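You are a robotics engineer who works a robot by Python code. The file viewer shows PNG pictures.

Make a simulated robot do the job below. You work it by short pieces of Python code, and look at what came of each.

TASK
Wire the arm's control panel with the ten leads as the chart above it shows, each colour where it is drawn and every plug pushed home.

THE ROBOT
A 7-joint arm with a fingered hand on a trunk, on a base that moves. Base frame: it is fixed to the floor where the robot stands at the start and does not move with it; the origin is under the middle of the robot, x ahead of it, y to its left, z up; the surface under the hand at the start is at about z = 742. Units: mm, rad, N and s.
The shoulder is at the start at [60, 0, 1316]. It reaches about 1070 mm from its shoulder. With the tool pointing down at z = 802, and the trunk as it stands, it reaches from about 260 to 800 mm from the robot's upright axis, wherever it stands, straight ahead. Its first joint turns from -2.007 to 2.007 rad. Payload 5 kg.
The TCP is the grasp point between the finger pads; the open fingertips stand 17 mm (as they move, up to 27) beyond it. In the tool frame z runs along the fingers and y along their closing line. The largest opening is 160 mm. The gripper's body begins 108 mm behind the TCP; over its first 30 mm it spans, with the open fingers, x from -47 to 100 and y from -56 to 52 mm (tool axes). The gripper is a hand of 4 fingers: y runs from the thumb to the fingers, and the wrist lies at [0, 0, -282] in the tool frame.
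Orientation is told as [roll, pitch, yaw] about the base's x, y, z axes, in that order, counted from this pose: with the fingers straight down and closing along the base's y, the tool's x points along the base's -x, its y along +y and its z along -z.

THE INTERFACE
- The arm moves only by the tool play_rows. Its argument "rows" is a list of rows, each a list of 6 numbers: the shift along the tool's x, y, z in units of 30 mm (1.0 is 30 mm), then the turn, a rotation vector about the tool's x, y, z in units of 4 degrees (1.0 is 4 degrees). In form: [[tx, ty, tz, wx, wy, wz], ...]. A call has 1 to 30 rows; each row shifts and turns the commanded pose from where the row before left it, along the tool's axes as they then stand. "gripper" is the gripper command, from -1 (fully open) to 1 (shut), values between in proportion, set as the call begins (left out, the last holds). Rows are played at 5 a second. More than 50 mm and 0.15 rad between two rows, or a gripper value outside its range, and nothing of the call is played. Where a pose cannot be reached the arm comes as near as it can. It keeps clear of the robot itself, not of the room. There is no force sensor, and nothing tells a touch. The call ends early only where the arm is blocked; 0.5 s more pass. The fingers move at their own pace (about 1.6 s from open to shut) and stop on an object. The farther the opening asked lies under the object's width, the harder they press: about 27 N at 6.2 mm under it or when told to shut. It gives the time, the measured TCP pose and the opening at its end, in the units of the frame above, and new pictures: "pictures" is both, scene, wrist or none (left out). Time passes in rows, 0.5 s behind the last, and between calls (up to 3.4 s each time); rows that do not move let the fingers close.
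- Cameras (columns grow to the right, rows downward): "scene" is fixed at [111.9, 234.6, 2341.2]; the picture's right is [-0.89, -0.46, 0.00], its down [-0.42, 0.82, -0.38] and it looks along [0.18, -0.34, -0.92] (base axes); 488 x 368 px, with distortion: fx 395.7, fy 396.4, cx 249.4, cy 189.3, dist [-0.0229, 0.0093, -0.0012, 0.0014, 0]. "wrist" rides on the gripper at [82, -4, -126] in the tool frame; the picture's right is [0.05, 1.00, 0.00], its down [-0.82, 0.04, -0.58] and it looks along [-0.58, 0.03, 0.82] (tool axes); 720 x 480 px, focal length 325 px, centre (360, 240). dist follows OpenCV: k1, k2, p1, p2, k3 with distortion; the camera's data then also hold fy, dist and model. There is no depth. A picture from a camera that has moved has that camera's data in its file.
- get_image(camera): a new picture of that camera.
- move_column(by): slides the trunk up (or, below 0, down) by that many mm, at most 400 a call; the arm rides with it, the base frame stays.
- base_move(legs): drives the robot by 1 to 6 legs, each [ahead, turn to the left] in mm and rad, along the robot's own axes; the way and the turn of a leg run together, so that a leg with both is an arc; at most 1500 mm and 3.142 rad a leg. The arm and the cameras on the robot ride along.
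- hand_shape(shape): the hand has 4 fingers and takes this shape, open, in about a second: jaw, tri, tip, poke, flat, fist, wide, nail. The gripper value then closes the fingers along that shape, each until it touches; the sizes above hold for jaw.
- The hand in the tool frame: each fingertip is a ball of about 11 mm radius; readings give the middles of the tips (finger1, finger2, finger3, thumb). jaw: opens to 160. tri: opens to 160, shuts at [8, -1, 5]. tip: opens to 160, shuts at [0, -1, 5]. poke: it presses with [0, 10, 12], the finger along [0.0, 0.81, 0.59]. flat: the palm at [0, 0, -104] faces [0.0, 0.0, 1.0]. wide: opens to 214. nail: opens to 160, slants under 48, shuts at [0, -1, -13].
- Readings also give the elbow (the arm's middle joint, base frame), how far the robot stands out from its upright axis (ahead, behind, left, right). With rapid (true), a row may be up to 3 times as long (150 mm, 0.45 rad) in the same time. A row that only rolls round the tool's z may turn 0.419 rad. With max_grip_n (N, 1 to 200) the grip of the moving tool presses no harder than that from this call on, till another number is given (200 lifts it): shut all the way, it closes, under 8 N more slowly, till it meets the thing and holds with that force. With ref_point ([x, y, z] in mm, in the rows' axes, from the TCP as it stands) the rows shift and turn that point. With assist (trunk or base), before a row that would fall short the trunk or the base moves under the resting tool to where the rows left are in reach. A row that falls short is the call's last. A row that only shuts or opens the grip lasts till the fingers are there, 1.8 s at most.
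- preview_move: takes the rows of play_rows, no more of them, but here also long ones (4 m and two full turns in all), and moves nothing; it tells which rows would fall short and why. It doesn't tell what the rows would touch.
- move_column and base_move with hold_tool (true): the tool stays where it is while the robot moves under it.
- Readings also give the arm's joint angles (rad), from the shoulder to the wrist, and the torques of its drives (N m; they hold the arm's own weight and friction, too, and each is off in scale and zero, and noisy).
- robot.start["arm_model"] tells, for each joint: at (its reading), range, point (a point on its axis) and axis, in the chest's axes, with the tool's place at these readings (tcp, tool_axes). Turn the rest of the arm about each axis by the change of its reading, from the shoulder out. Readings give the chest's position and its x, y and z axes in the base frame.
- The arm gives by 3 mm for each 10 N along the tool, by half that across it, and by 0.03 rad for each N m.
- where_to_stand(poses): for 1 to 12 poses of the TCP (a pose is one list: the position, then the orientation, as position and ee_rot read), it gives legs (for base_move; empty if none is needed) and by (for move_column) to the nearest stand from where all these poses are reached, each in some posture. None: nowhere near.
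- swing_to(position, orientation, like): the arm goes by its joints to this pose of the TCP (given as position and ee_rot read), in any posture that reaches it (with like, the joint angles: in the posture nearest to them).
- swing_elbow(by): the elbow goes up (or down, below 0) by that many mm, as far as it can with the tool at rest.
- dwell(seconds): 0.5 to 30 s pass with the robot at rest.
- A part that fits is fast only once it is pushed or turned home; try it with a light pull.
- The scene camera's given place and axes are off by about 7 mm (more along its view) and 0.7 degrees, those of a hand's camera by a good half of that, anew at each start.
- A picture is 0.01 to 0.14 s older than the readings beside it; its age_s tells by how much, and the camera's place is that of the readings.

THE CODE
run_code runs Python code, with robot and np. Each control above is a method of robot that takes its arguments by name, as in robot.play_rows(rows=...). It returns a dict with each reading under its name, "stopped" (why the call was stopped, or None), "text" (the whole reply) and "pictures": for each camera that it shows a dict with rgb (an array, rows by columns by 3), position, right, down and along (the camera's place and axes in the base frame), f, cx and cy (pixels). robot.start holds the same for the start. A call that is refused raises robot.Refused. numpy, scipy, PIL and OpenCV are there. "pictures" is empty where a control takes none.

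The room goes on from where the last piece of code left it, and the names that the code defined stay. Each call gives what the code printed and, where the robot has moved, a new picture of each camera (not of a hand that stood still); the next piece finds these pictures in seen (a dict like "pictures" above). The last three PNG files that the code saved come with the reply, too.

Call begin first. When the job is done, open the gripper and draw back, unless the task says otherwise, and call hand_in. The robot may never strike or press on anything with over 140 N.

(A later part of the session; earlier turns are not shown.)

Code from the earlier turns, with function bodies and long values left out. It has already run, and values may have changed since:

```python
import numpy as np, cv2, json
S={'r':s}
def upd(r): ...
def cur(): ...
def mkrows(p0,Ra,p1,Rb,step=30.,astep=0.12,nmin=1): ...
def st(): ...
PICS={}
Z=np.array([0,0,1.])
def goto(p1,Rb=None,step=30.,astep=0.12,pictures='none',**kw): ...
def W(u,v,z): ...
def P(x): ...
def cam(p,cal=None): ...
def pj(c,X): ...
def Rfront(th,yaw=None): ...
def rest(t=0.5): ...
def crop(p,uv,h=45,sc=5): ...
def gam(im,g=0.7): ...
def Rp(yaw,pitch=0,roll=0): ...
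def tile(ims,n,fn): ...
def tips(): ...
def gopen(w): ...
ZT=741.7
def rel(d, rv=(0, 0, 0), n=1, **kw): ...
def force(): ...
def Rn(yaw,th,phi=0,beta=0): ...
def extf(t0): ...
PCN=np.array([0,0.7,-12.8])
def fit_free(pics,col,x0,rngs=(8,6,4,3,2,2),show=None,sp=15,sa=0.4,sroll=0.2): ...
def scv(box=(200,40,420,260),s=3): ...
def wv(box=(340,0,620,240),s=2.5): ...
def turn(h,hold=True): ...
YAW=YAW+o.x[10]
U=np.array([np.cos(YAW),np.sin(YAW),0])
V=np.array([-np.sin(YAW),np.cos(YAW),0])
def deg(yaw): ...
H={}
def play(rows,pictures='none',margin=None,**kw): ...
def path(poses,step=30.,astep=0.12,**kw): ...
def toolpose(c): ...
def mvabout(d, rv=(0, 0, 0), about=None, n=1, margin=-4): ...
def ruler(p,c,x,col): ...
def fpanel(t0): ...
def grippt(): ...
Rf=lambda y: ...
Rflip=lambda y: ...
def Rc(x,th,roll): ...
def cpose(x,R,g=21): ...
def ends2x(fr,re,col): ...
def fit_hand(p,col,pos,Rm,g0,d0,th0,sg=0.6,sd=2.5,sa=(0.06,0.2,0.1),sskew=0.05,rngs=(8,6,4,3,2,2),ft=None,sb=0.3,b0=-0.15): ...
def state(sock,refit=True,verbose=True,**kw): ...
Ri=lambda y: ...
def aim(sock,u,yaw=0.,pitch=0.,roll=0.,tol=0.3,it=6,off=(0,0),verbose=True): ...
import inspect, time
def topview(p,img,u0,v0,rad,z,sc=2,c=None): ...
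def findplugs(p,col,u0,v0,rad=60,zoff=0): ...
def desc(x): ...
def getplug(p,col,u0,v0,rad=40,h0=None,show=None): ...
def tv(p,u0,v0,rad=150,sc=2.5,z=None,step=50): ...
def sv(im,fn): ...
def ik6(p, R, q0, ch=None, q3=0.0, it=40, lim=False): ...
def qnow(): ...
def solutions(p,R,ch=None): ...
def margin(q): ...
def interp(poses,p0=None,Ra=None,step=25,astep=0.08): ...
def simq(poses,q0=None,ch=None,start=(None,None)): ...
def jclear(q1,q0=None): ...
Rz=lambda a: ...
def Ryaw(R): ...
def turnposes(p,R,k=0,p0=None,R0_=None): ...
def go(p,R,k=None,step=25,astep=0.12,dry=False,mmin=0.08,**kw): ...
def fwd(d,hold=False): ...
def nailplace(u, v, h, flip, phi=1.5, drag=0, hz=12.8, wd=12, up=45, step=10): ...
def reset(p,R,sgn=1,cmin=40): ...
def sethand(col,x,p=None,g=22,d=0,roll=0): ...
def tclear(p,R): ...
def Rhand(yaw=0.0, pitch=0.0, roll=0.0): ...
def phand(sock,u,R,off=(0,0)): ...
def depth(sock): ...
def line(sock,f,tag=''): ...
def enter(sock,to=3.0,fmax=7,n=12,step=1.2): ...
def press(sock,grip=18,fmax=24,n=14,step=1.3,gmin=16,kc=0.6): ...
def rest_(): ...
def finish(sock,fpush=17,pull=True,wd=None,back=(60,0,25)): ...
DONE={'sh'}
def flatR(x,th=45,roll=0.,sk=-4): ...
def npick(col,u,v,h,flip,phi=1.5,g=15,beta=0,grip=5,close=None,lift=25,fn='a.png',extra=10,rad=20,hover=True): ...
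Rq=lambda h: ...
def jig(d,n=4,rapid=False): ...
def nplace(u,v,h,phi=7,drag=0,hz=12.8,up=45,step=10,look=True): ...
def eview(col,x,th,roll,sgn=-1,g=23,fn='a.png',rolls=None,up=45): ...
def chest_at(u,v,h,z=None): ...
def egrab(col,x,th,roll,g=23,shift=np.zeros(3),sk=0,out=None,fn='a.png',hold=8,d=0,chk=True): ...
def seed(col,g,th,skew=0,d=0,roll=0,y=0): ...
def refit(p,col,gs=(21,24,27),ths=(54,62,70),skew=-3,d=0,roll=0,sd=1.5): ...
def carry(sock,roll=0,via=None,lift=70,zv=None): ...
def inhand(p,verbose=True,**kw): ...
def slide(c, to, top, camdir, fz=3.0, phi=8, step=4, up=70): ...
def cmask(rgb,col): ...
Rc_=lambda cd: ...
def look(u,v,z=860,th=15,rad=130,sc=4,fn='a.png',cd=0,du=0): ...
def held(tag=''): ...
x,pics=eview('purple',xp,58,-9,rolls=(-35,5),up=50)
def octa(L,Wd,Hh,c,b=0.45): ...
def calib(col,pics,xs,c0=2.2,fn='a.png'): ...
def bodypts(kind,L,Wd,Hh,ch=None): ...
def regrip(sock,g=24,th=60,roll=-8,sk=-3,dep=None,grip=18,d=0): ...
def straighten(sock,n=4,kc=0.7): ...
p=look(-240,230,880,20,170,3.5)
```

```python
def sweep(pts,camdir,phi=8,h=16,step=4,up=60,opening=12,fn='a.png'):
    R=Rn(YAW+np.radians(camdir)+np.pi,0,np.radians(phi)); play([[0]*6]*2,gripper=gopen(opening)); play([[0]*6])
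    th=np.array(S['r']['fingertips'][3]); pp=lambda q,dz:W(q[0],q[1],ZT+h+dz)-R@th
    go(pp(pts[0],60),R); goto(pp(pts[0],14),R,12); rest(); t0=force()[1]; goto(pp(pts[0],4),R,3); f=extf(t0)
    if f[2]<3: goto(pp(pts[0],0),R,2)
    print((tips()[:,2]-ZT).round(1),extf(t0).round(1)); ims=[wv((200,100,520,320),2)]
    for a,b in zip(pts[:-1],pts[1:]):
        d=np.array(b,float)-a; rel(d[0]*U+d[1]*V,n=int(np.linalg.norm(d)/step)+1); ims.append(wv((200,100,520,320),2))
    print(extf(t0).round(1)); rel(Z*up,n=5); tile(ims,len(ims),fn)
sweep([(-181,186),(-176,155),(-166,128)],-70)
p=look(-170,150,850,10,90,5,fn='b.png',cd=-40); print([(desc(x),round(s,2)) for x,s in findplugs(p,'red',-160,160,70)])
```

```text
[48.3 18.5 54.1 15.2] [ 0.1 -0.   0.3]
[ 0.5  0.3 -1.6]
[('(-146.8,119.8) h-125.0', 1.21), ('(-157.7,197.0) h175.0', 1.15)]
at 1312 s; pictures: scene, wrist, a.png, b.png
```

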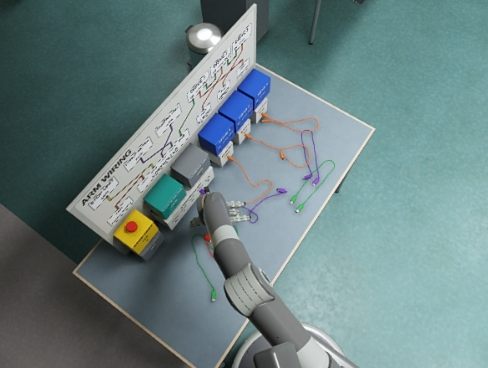

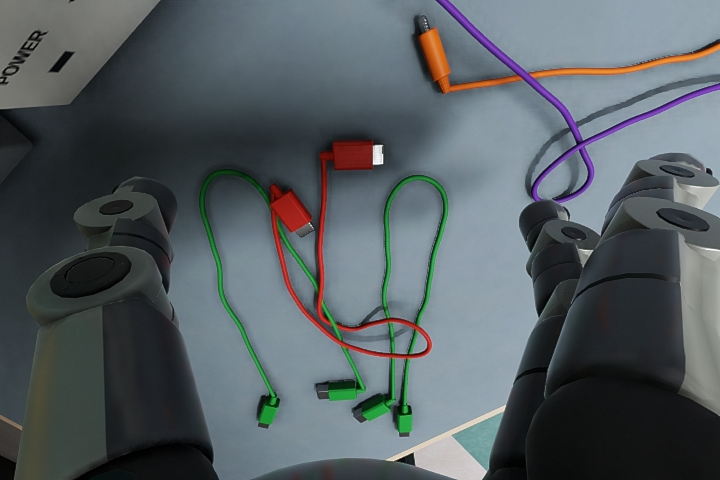

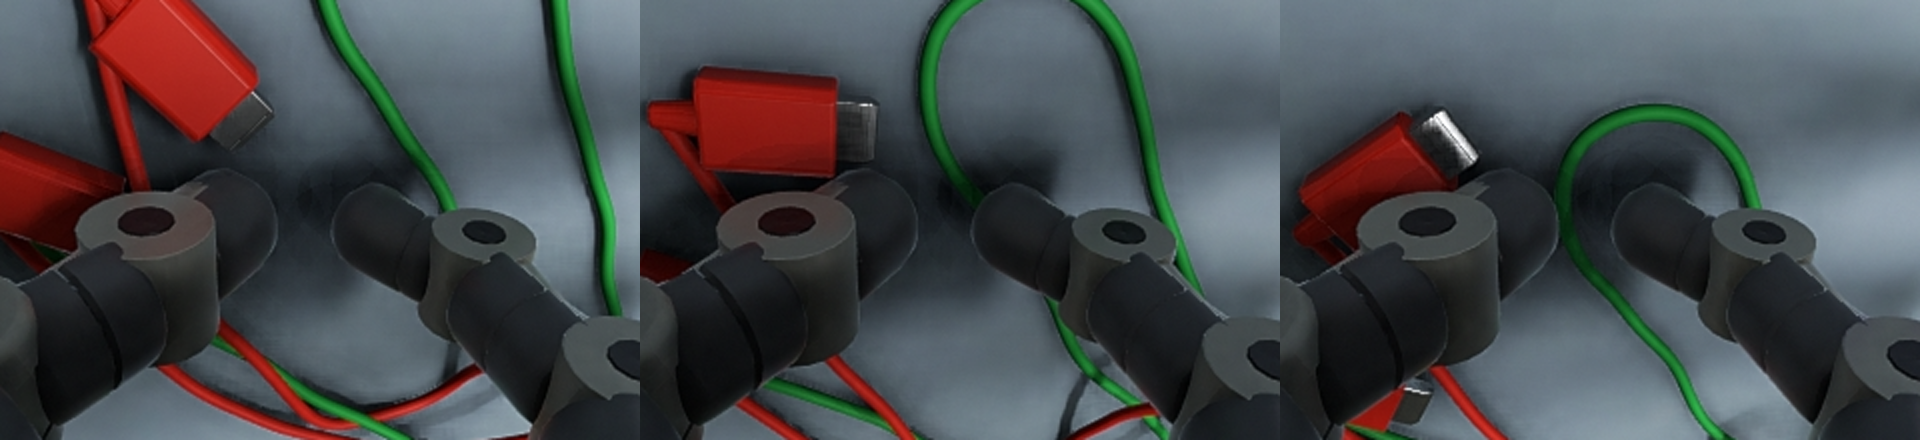

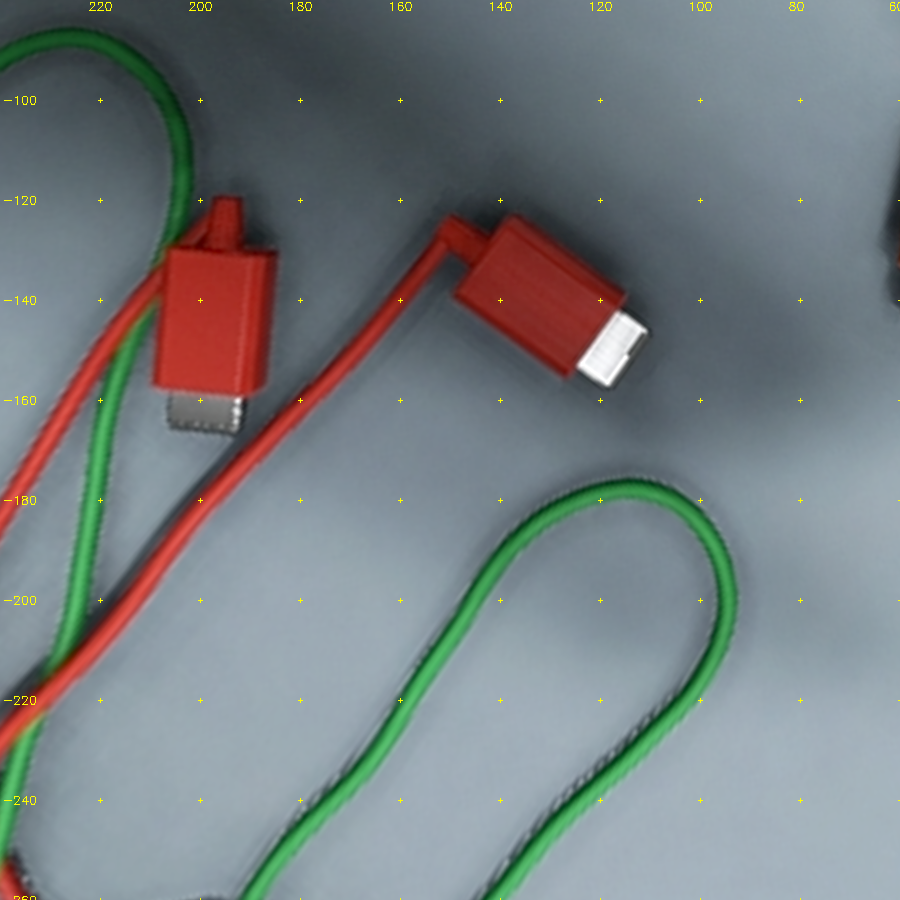

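```python
x=getplug(p,'red',-147,120,12)
goto(cur()[0]-U*60+Z*40,cur()[1],gripper=gopen(31)); fwd(-45)
_go=go
def go(p,R,k=None,step=25,astep=0.12,dry=False,mmin=0.08,**kw):
    try: return _go(p,R,k,step,astep,dry,mmin,**kw)
    except RuntimeError as e:
        if 'no way' not in str(e): raise
    # near a limit: let the robot's own choice of elbow decide
    ps,d=turnposes(p,R,k or 0); s=simq(ps)
    if s['margin']<-0.4: raise RuntimeError('no way')
    p0,Ra=cur(); rows=[]
    for p1,R1 in ps: rows+=mkrows(p0,Ra,p1,R1,100,0.3); p0,Ra=p1,R1
    t=robot.preview_move(rows=rows)['text']; print('preview:',t[:200].replace('\n',' | '))
    if 'short' in t.split('\n')[0] and 'no row' not in t: raise RuntimeError('no way')
    return path(ps,step=step,astep=astep,**kw)
x=npick('red',*P(x[:3])[:2],deg(x[3]),True,phi=3,g=14,grip=6,close=0,lift=30,extra=9)
```

```text
plug red P [-146.59  120.63  747.7 ] yaw -126.2 pitch,roll [ 0.   -0.01] bias -0.75 n 74 med 0.07
base [-781.13  516.38] -90.9 None []
plug red P [-147.82  119.69  747.7 ] yaw -125.5 pitch,roll [ 0.01 -0.01] bias -0.24 n 84 med 0.04
plug red P [-146.23  120.38  747.7 ] yaw -125.4 pitch,roll [ 0.02 -0.01] bias -0.22 n 98 med 0.06
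down True [20.6 14.9 21.9 13.7] [0.1 0.2 2.9]
held 13.0 [[29.6, 103.7, 1.9], [0.3, 16.2, -11.8], [-30.3, 100.6, 2.9], [-0.4, -22.0, -14.2]]
at 1332 s; pictures: scene, wrist, a.png
```

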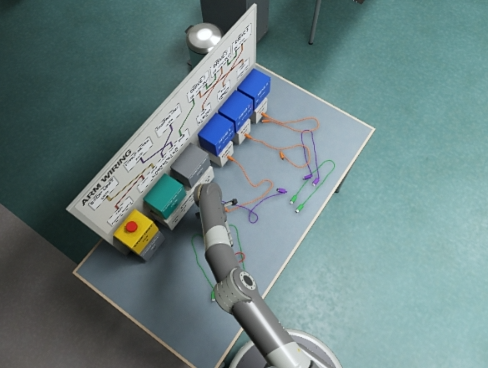

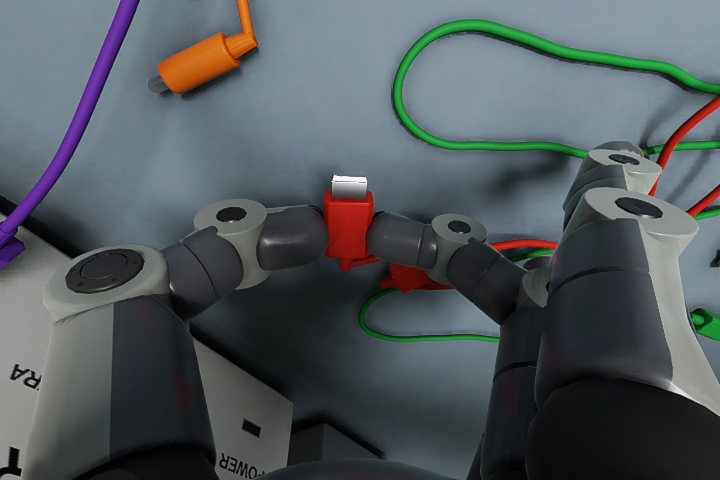

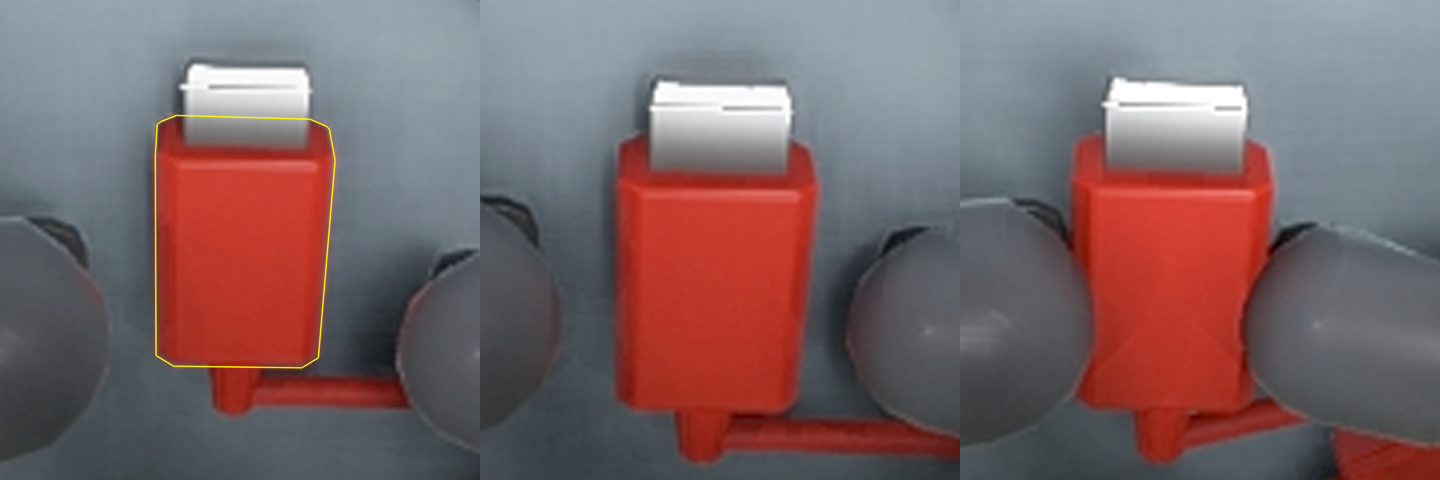

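```python
ims=[]
for pt,cd in [((-170,140,850),-95),((-200,190,960),-60),((-220,230,1080),-30),((-230,250,1180),0),((-230,260,1250),0),((-230,260,1310),0)]:
    path(turnposes(W(*pt),Rc_(cd))[0],step=15)
    if pt[2]>1050: jig(Z*25,3)
    ims.append(wv((150,0,570,300),1.5))
    if not held(): break
tile(ims,3,'a.png'); sv(scv((150,170,330,350),4),'b.png')
```

```text
opening 13.0 z 851
 opening 13.0 z 958
 opening 13.0 z 1081
 opening 12.9 z 1178
 opening 12.9 z 1252
 opening 13.0 z 1310
at 1351 s; pictures: scene, wrist, a.png, b.png
```

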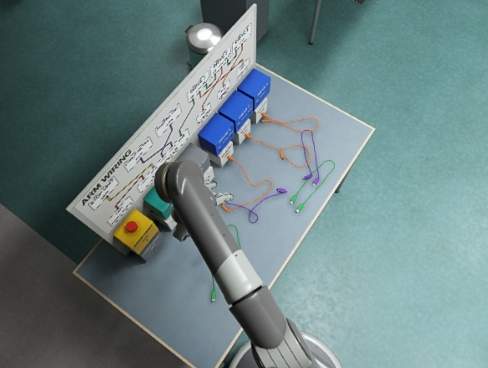

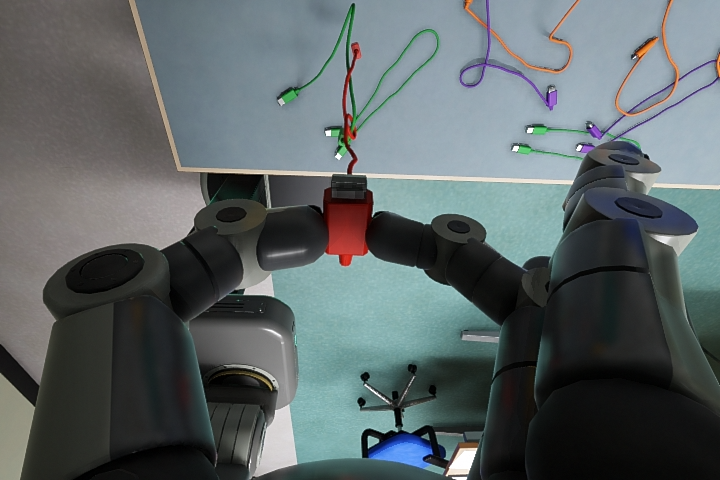

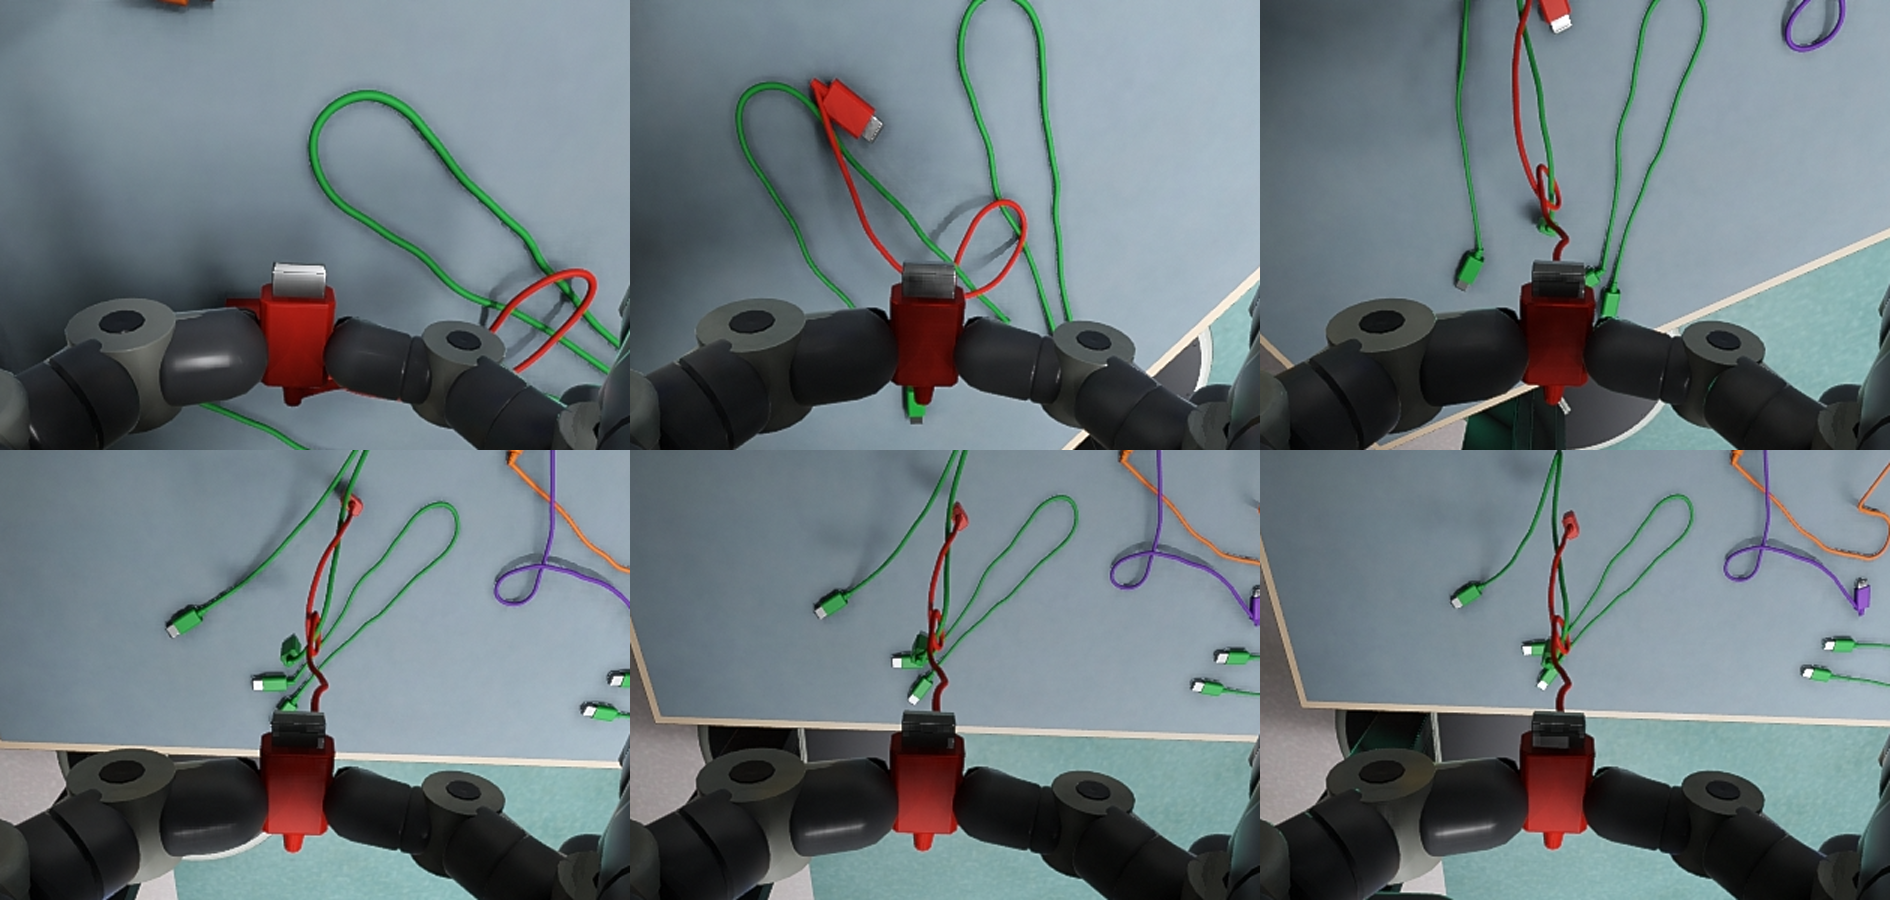

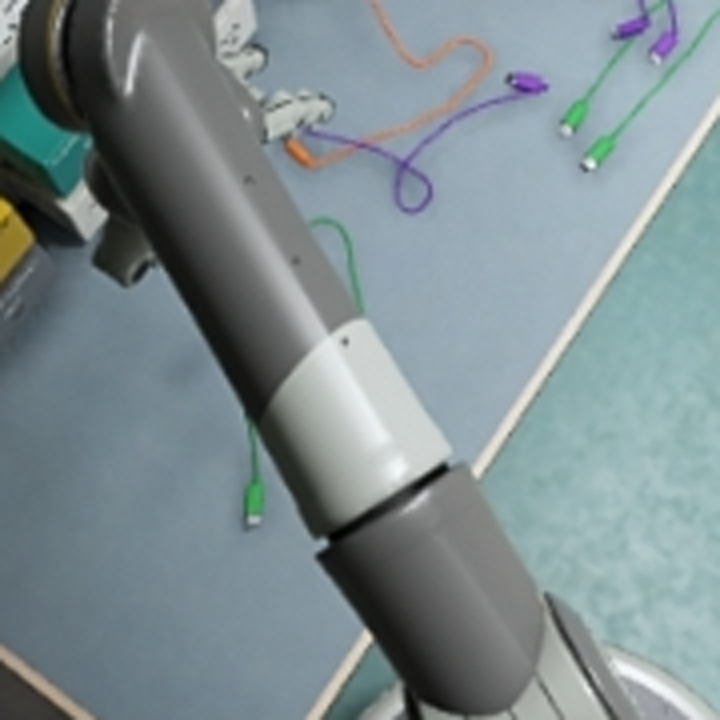

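```python
ims=[]
for i in range(3):
    upd(robot.move_column(by=60)); jig(Z*48,4); rest(); ims.append(wv((250,0,450,180),4))
    if not held(): break
tile(ims,3,'a.png')
```

```text
opening 0.1 z 1369
at 1356 s; pictures: scene, wrist
```

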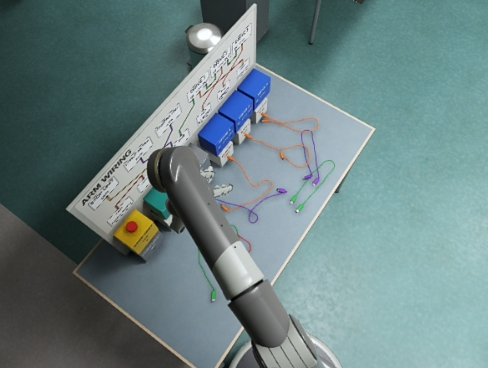

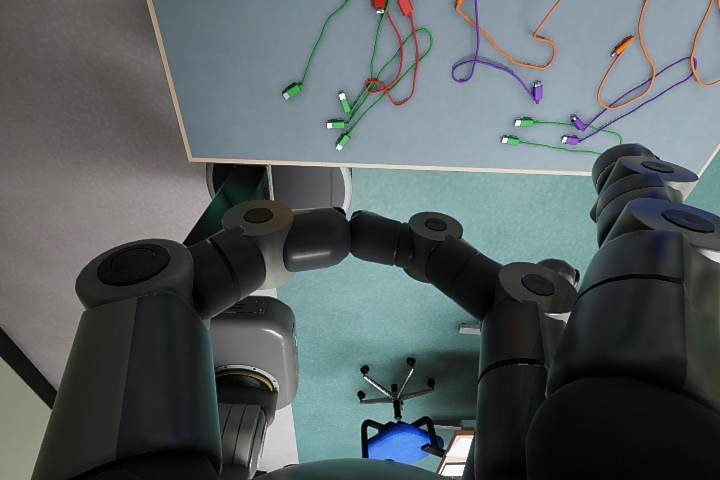

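```python
upd(robot.move_column(by=-60)); play([[0]*6],gripper=-1)
p=look(-220,220,900,20,170,3.5); st()
for col in ('red','green'): print([(desc(x),round(s,2)) for x,s in findplugs(p,col,-240,230,180)])
```

```text
pos [414.3, -28.2, 901.1] rot [0.001, 0.344, 3.016] open 159.7 q [-1.194, 0.637, -0.063, 1.841, 0.38, 0.454, 0.579] t 1363.3
[('(-130.3,162.3) h35.0', 1.25), ('(-147.5,202.3) h-170.0', 1.14)]
[('(-307.2,384.4) h120.0', 1.19), ('(-413.4,270.2) h150.0', 1.12), ('(-311.1,265.7) h25.0', 1.09), ('(-367.2,289.5) h100.0', 1.0), ('(-275.3,340.5) h-50.0', 0.79)]
at 1363 s; pictures: scene, wrist, a.png
```

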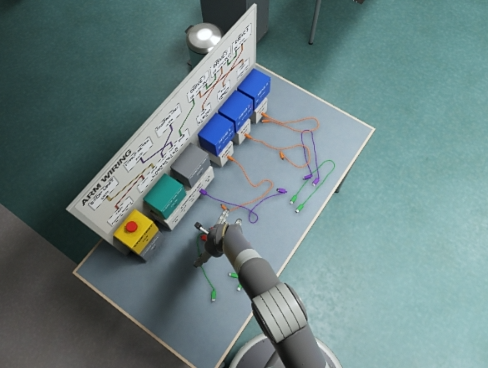

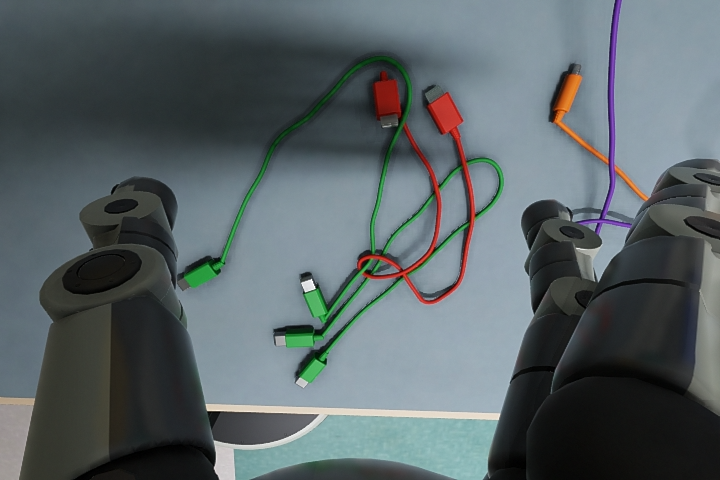

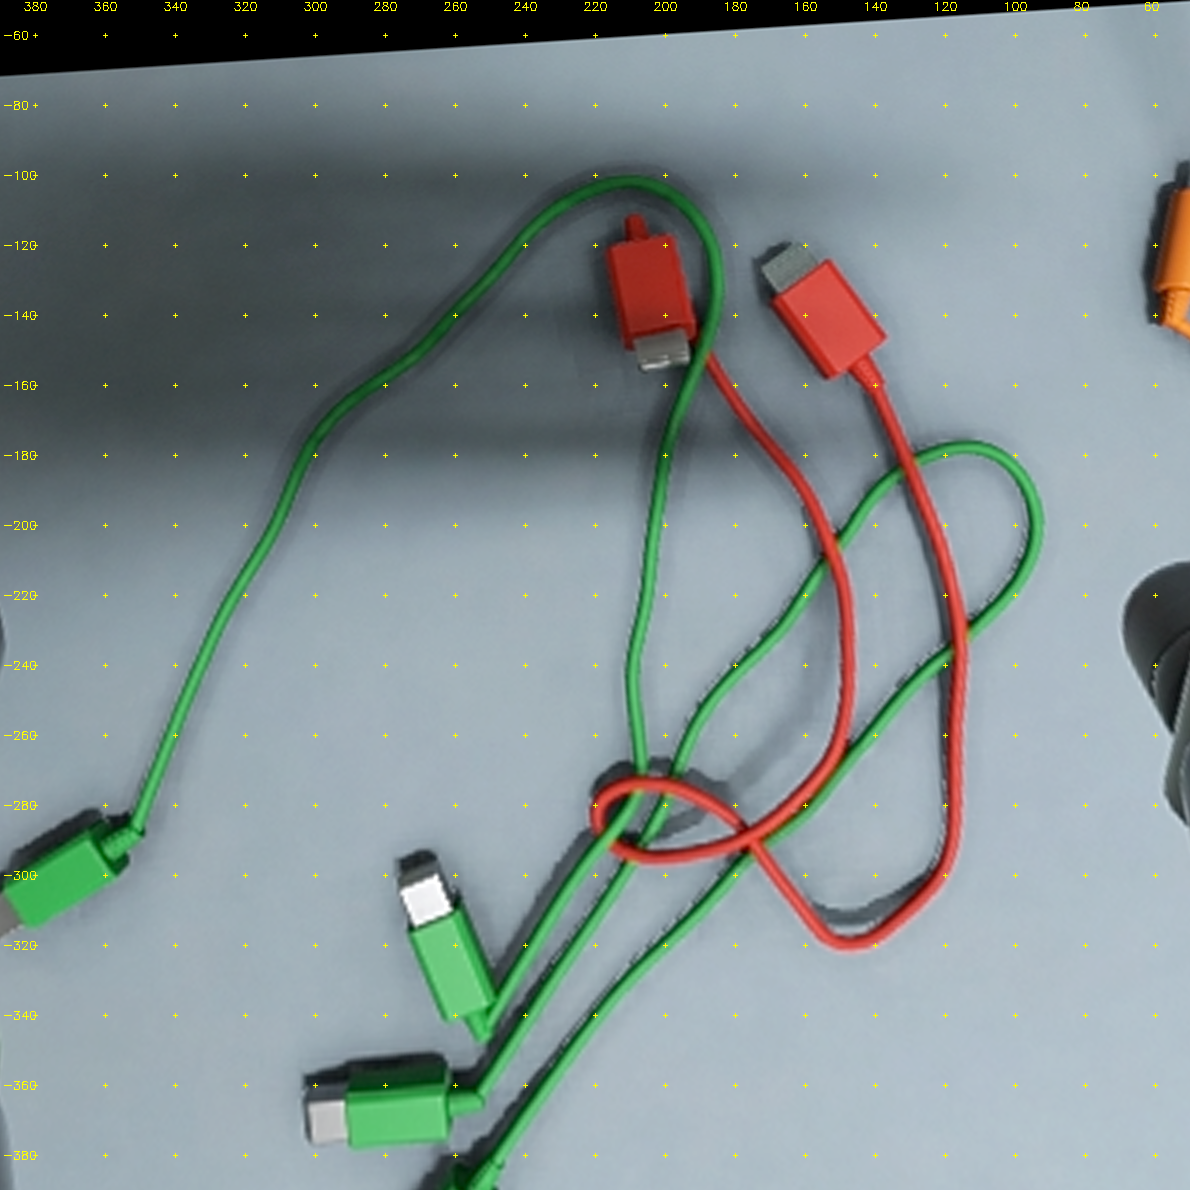

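```python
x=getplug(p,'red',-130,162,10,h0=35)
play([[0]*6],gripper=gopen(29))
x=npick('red',*P(x[:3])[:2],deg(x[3]),True,phi=2,g=17,grip=6,close=0,lift=30,extra=8)
ims=[]
if held():
  for pt,cd in [((-200,110,830),35),((-320,50,830),45),((-410,70,800),55),((-440,130,775),60)]:
    path(turnposes(W(*pt),Rc_(cd))[0],step=15); ims.append(wv((150,100,570,480),1.2))
    if not held(): break
  tile(ims,4,'b.png')
```

```text
plug red P [-130.51  161.91  747.7 ] yaw 36.4 pitch,roll [ 0.03 -0.01] bias -1.33 n 62 med 0.08
plug red P [-131.01  163.    747.7 ] yaw 36.4 pitch,roll [0.   0.01] bias -0.34 n 84 med 0.05
plug red P [-129.92  162.8   747.7 ] yaw 36.5 pitch,roll [-0.01  0.  ] bias -0.46 n 97 med 0.08
down True [22.7 16.8 21.4 15.8] [-1.1  1.1  2.3]
held 10.4 [[29.9, 96.1, 3.7], [0.1, 14.4, -10.3], [-30.6, 99.0, 3.3], [0.3, -20.5, -13.1]]
 opening 10.4 z 774
 opening 10.4 z 830
 opening 10.4 z 830
 opening 10.4 z 801
 opening 10.2 z 774
at 1384 s; pictures: scene, wrist, a.png
```

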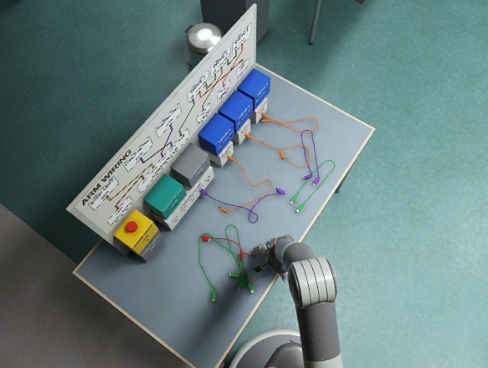

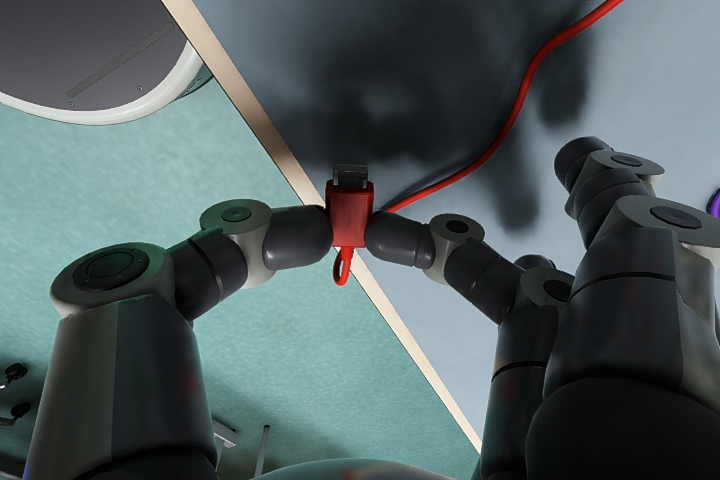

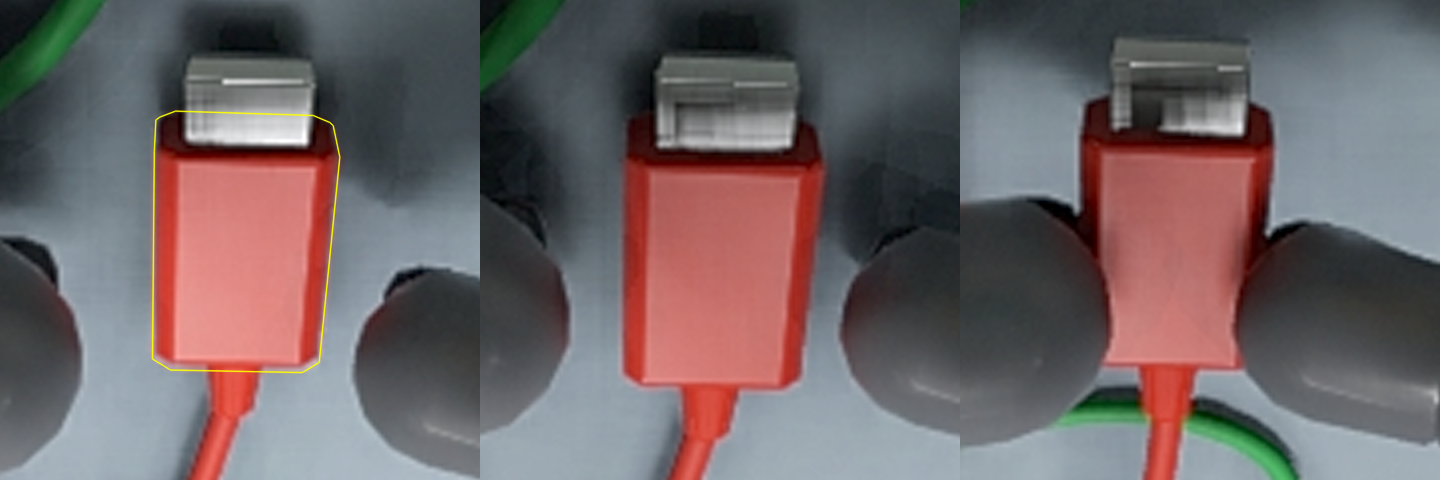

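```python
ims=[]
for u,v,h,cd in [(-450,150,36,50),(-456,170,24,55),(-459,180,19,75)]:
    R=Rn(YAW+np.radians(cd+180),0,np.radians(8)); goto(W(u,v,ZT+h)-R@PCN,R,5); ims.append(wv((240,120,480,340),2.5)); held()
sv(np.hstack(ims),'a.png')
if held(): x=nplace(-461,190,86,phi=8,hz=16.5)
```

```text
opening 10.2 z 767
 opening 10.2 z 751
 opening 10.2 z 749
 opening 10.2 z 749
posture differs [-0.7   0.77  0.14  2.24 -0.25  0.04 -0.48] {'q': array([-0.77,  0.76,  0.07,  2.25,  0.95,  0.06, -1.67]), 'margin': np.float64(0.32), 'q6min': np.float64(0.02), 'err': np.float64(0.001)}
tips [13.8 19.1 14.1 15.5] [-0.7 -0.3  2.4]
plug red P [-460.94  199.76  747.7 ] yaw 72.7 pitch,roll [-0.   -0.01] bias -2.6 n 68 med 0.05
at 1394 s; pictures: scene, wrist, a.png, b.png
```

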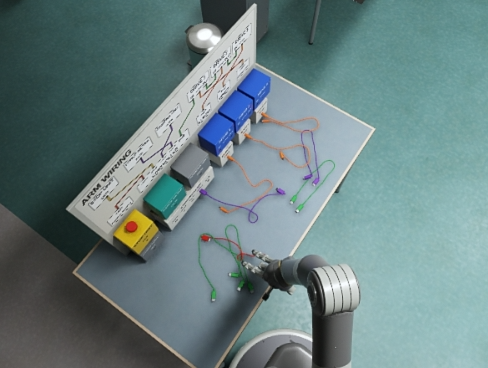

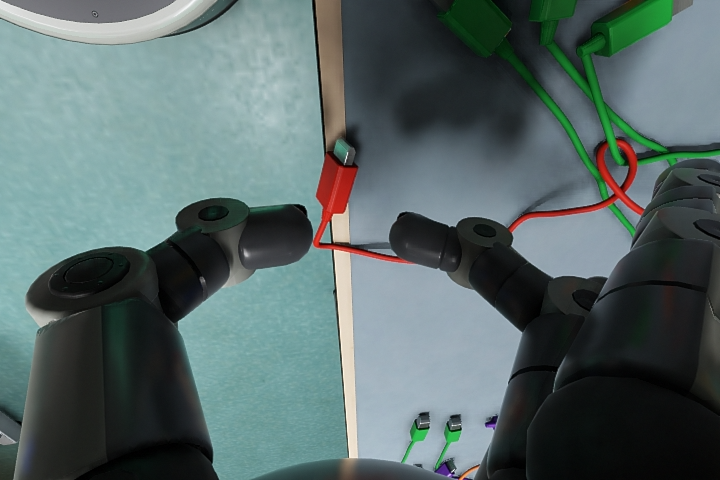

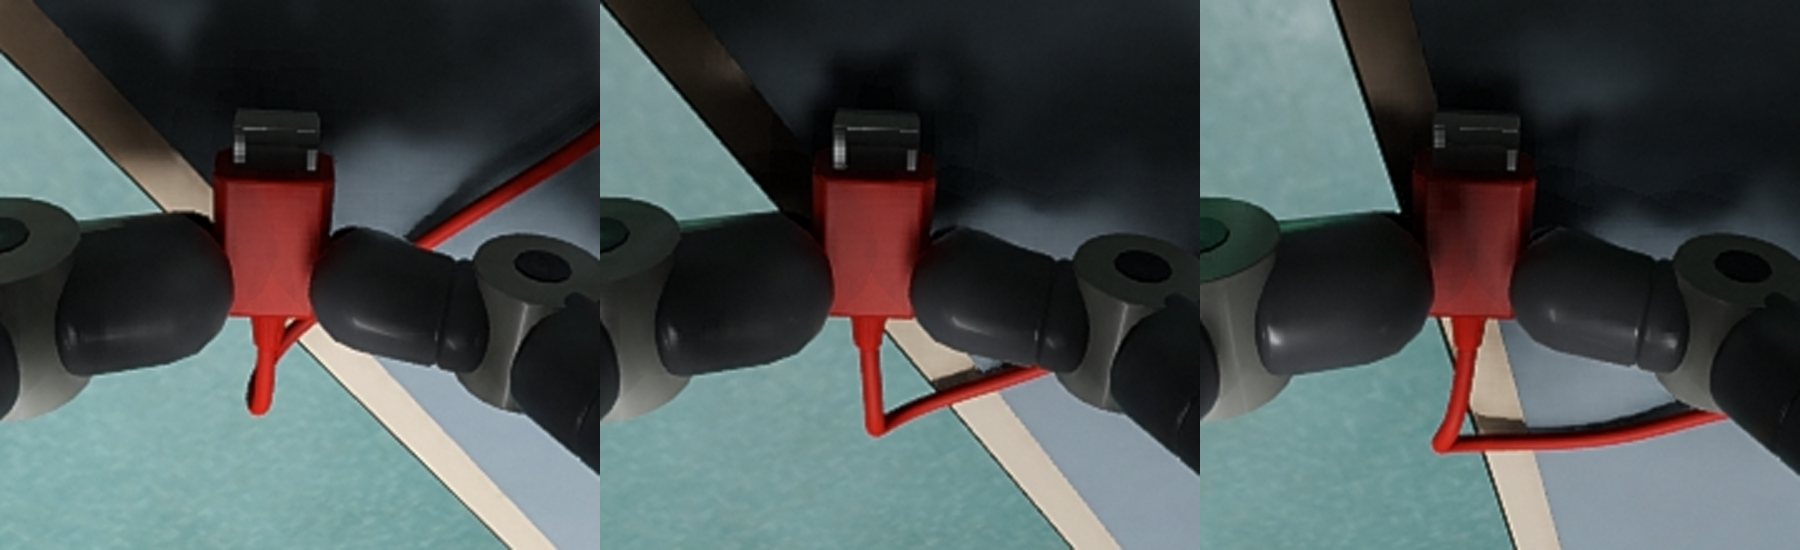

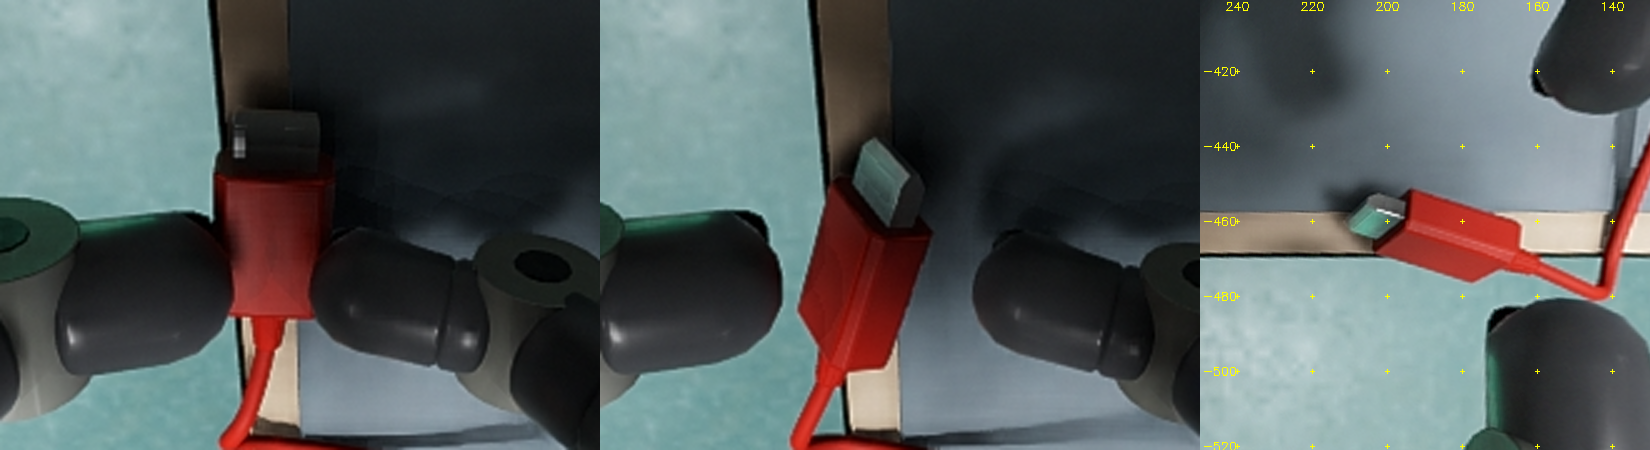

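```python
ppl=PICS['pl']
x0=np.array([*W(-461,196,ZT+11),YAW+np.radians(73),0,np.radians(-58)])
x1=fit_free([ppl],'red',x0,rngs=(8,6,4,3,2),sp=4,show='c.png')
goto(W(-400,200,960),Rc_(60)); upd(robot.hand_shape(shape='tip')); play([[0]*6],gripper=gopen(34))
fwd(380)
xh=x1.copy(); xh[4:]=0
for rl in (-20,-45,-65): print(rl,[s.round(2) for s in solutions(W(-465,175,755),Rc(xh,56,rl)) if s[5]<0])
```

```text
plug red P [-462.18  203.17  757.56] yaw 70.9 pitch,roll [ -7.98 -80.99] n 76 med 0.12 sd [0.12 0.9  1.77] [0.61 2.1  1.25]
base [-787.1   140.87] -90.7 None []
-20 [array([-1.08,  1.24,  0.  ,  2.45, -0.79, -1.4 ,  0.93])]
-45 [array([-1.02,  1.45,  0.  ,  2.42, -0.6 , -1.76,  0.52])]
-65 [array([-0.97,  1.62,  0.  ,  2.32, -0.57, -2.02,  0.28])]
at 1403 s; pictures: scene, wrist, c.png
```

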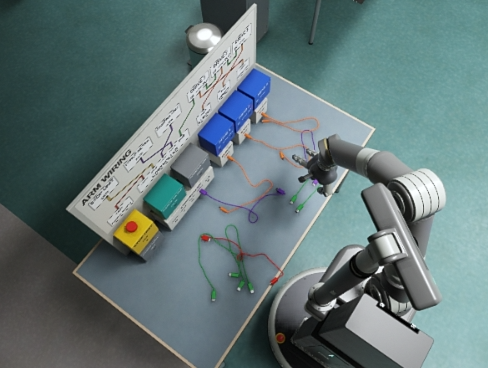

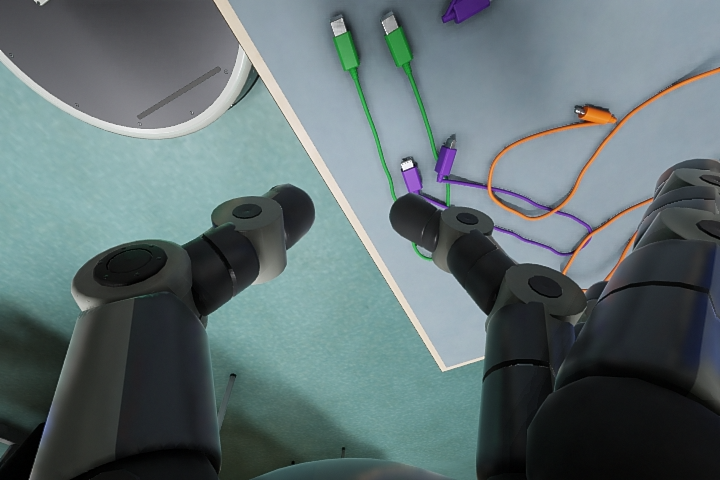

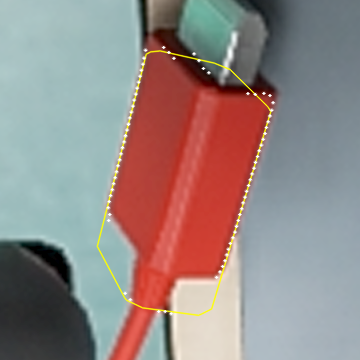

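```python
fwd(420)
go(W(-380,-300,980),Rc_(20)); turn(90); st()
for rl in (-20,-45,-65): print(rl,[s.round(2) for s in solutions(W(-465,175,755),Rc(xh,56,rl)) if s[5]<0])
go(W(-400,100,960),Rc_(70))
reset(W(-450,150,950),Rc(xh,56,-30),-1)
x0=np.array([*W(-461,198,ZT+11),YAW+np.radians(72),0,np.radians(-58)])
x,pics=eview('red',x0,56,-58,rolls=(-10,-55),up=55)
sv(np.hstack([gam(crop(p,pj(cam(p),x0[:3]-14*Rp(x0[3])[:,0]),45,8),0.6) for p in pics]),'b.png')
```

```text
base [-793.59 -283.44] -90.6 None []
base [-793.02 -279.33] -97.9 None ['cut short: leg 1']
pos [174.0, -528.8, 978.4] rot [0.033, -0.003, -2.929] open 34.9 q [-1.614, 0.258, 0.232, 2.168, -0.358, 0.841, 1.243] t 1410.3
-20 [array([-2.73,  1.14,  0.  ,  2.09,  0.44, -1.33,  1.5 ])]
-45 [array([-2.87,  1.25,  0.  ,  2.02,  0.87, -1.59,  1.2 ])]
-65 [array([-2.94,  1.38,  0.  ,  1.92,  1.14, -1.84,  1.03])]
[(50, {'q': array([-2.53,  0.63,  0.03,  1.6 , -0.35,  1.05,  0.96]), 'margin': np.float64(-0.57), 'q6min': np.float64(0.84), 'err': np.float64(0.0)}), (-310, {'q': array([-2.55,  0.63,  0.  ,  1.6 , -0.32,  1.05,  7.23]), 'margin': np.float64(-4.22), 'q6min': np.float64(0.85), 'err': np.float64(0.001)})]
Traceback (most recent call last):
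  File "code179", line 4, in <module>
    go(W(-400,100,960),Rc_(70))
    ~~^^^^^^^^^^^^^^^^^^^^^^^^^
  File "code172", line 10, in go
    if s['margin']<-0.4: raise RuntimeError('no way')
                         ^^^^^^^^^^^^^^^^^^^^^^^^^^^^
RuntimeError: no way
at 1410 s; pictures: scene, wrist
```

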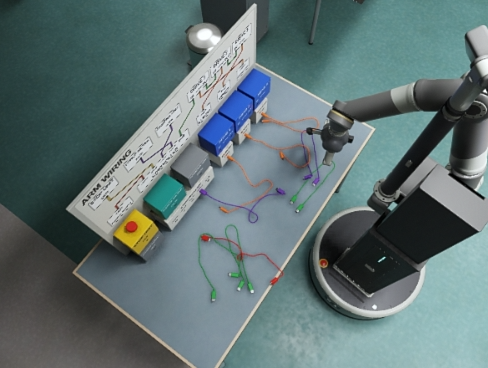

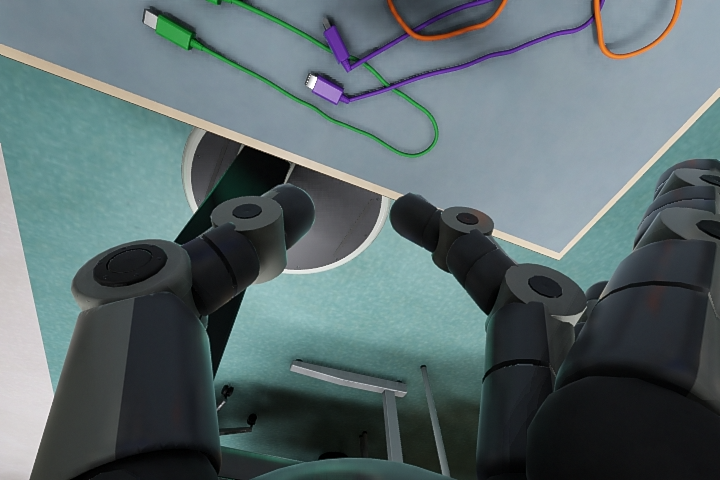

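```python
turn(0); turn(90); st()
for rl in (-20,-45,-65): print(rl,[s.round(2) for s in solutions(W(-465,175,755),Rc(xh,56,rl)) if s[5]<0])
go(W(-400,100,960),Rc_(70))
reset(W(-450,150,950),Rc(xh,56,-30),-1)
x0=np.array([*W(-461,198,ZT+11),YAW+np.radians(72),0,np.radians(-58)])
x,pics=eview('red',x0,56,-58,rolls=(-10,-55),up=55)
sv(np.hstack([gam(crop(p,pj(cam(p),x0[:3]-14*Rp(x0[3])[:,0]),45,8),0.6) for p in pics]),'b.png')
```

```text
base [-793.09 -279.54] 0.0 None []
base [-794.52 -282.45] 90.0 None []
pos [174.1, -527.7, 979.4] rot [0.032, -0.006, -2.926] open 34.9 q [0.833, 0.428, -1.035, 2.18, 0.246, 0.911, 0.375] t 1437.5
-20 [array([ 0.75,  1.17,  0.  ,  2.32,  0.39, -1.67,  1.58])]
-45 [array([ 0.56,  1.31,  0.  ,  2.26,  0.9 , -1.99,  1.44])]
-65 [array([ 0.46,  1.44,  0.  ,  2.15,  1.26, -2.26,  1.37])]
Traceback (most recent call last):
  File "code180", line 4, in <module>
    reset(W(-450,150,950),Rc(xh,56,-30),-1)
    ~~~~~^^^^^^^^^^^^^^^^^^^^^^^^^^^^^^^^^^
  File "code111", line 3, in reset
    sol=solutions(p,R); q=[s for s in sol if s[5]*sgn>0 and margin(s)>0.05][0]
                          ~~~~~~~~~~~~~~~~~~~~~~~~~~~~~~~~~~~~~~~~~~~~~~~~~^^^
IndexError: list index out of range
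at 1442 s; pictures: scene, wrist
```

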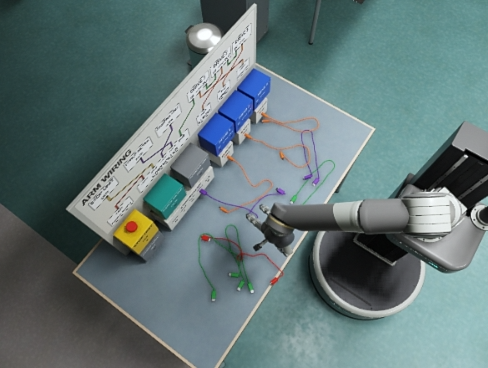

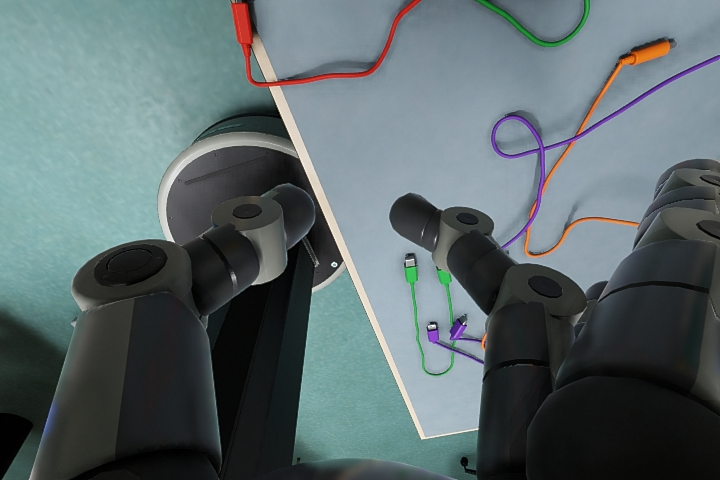

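```python
fwd(-80,hold=True)
reset(W(-450,190,920),Rc(xh,56,-20),-1)
x0=np.array([*W(-461,198,ZT+11),YAW+np.radians(72),0,np.radians(-58)])
x,pics=eview('red',x0,56,-58,rolls=(-10,-55),up=55)
sv(np.hstack([gam(crop(p,pj(cam(p),x0[:3]-14*Rp(x0[3])[:,0]),45,8),0.6) for p in pics]),'b.png')
```

```text
base [-795.57 -357.74] 89.9 None []
to [ 0.6   0.66  0.    2.36  0.31 -1.07  1.41] clear (np.float64(115.0), array([-450.,   97.,  874.]), array([-362.,  190.,  960.]))
pos [167.9, -33.0, 920.3] rot [0.635, 0.894, -1.569] open 34.9 q [0.604, 0.661, 0.002, 2.353, 0.312, -1.07, 1.41] t 1448.1
plug red P [-460.49  202.81  748.05] yaw 72.8 pitch,roll [ -0.13 -71.78] n 110 med 0.06 sd [0.13 0.1  0.19] [0.42 0.67 0.67]
at 1453 s; pictures: scene, wrist, a.png, b.png
```

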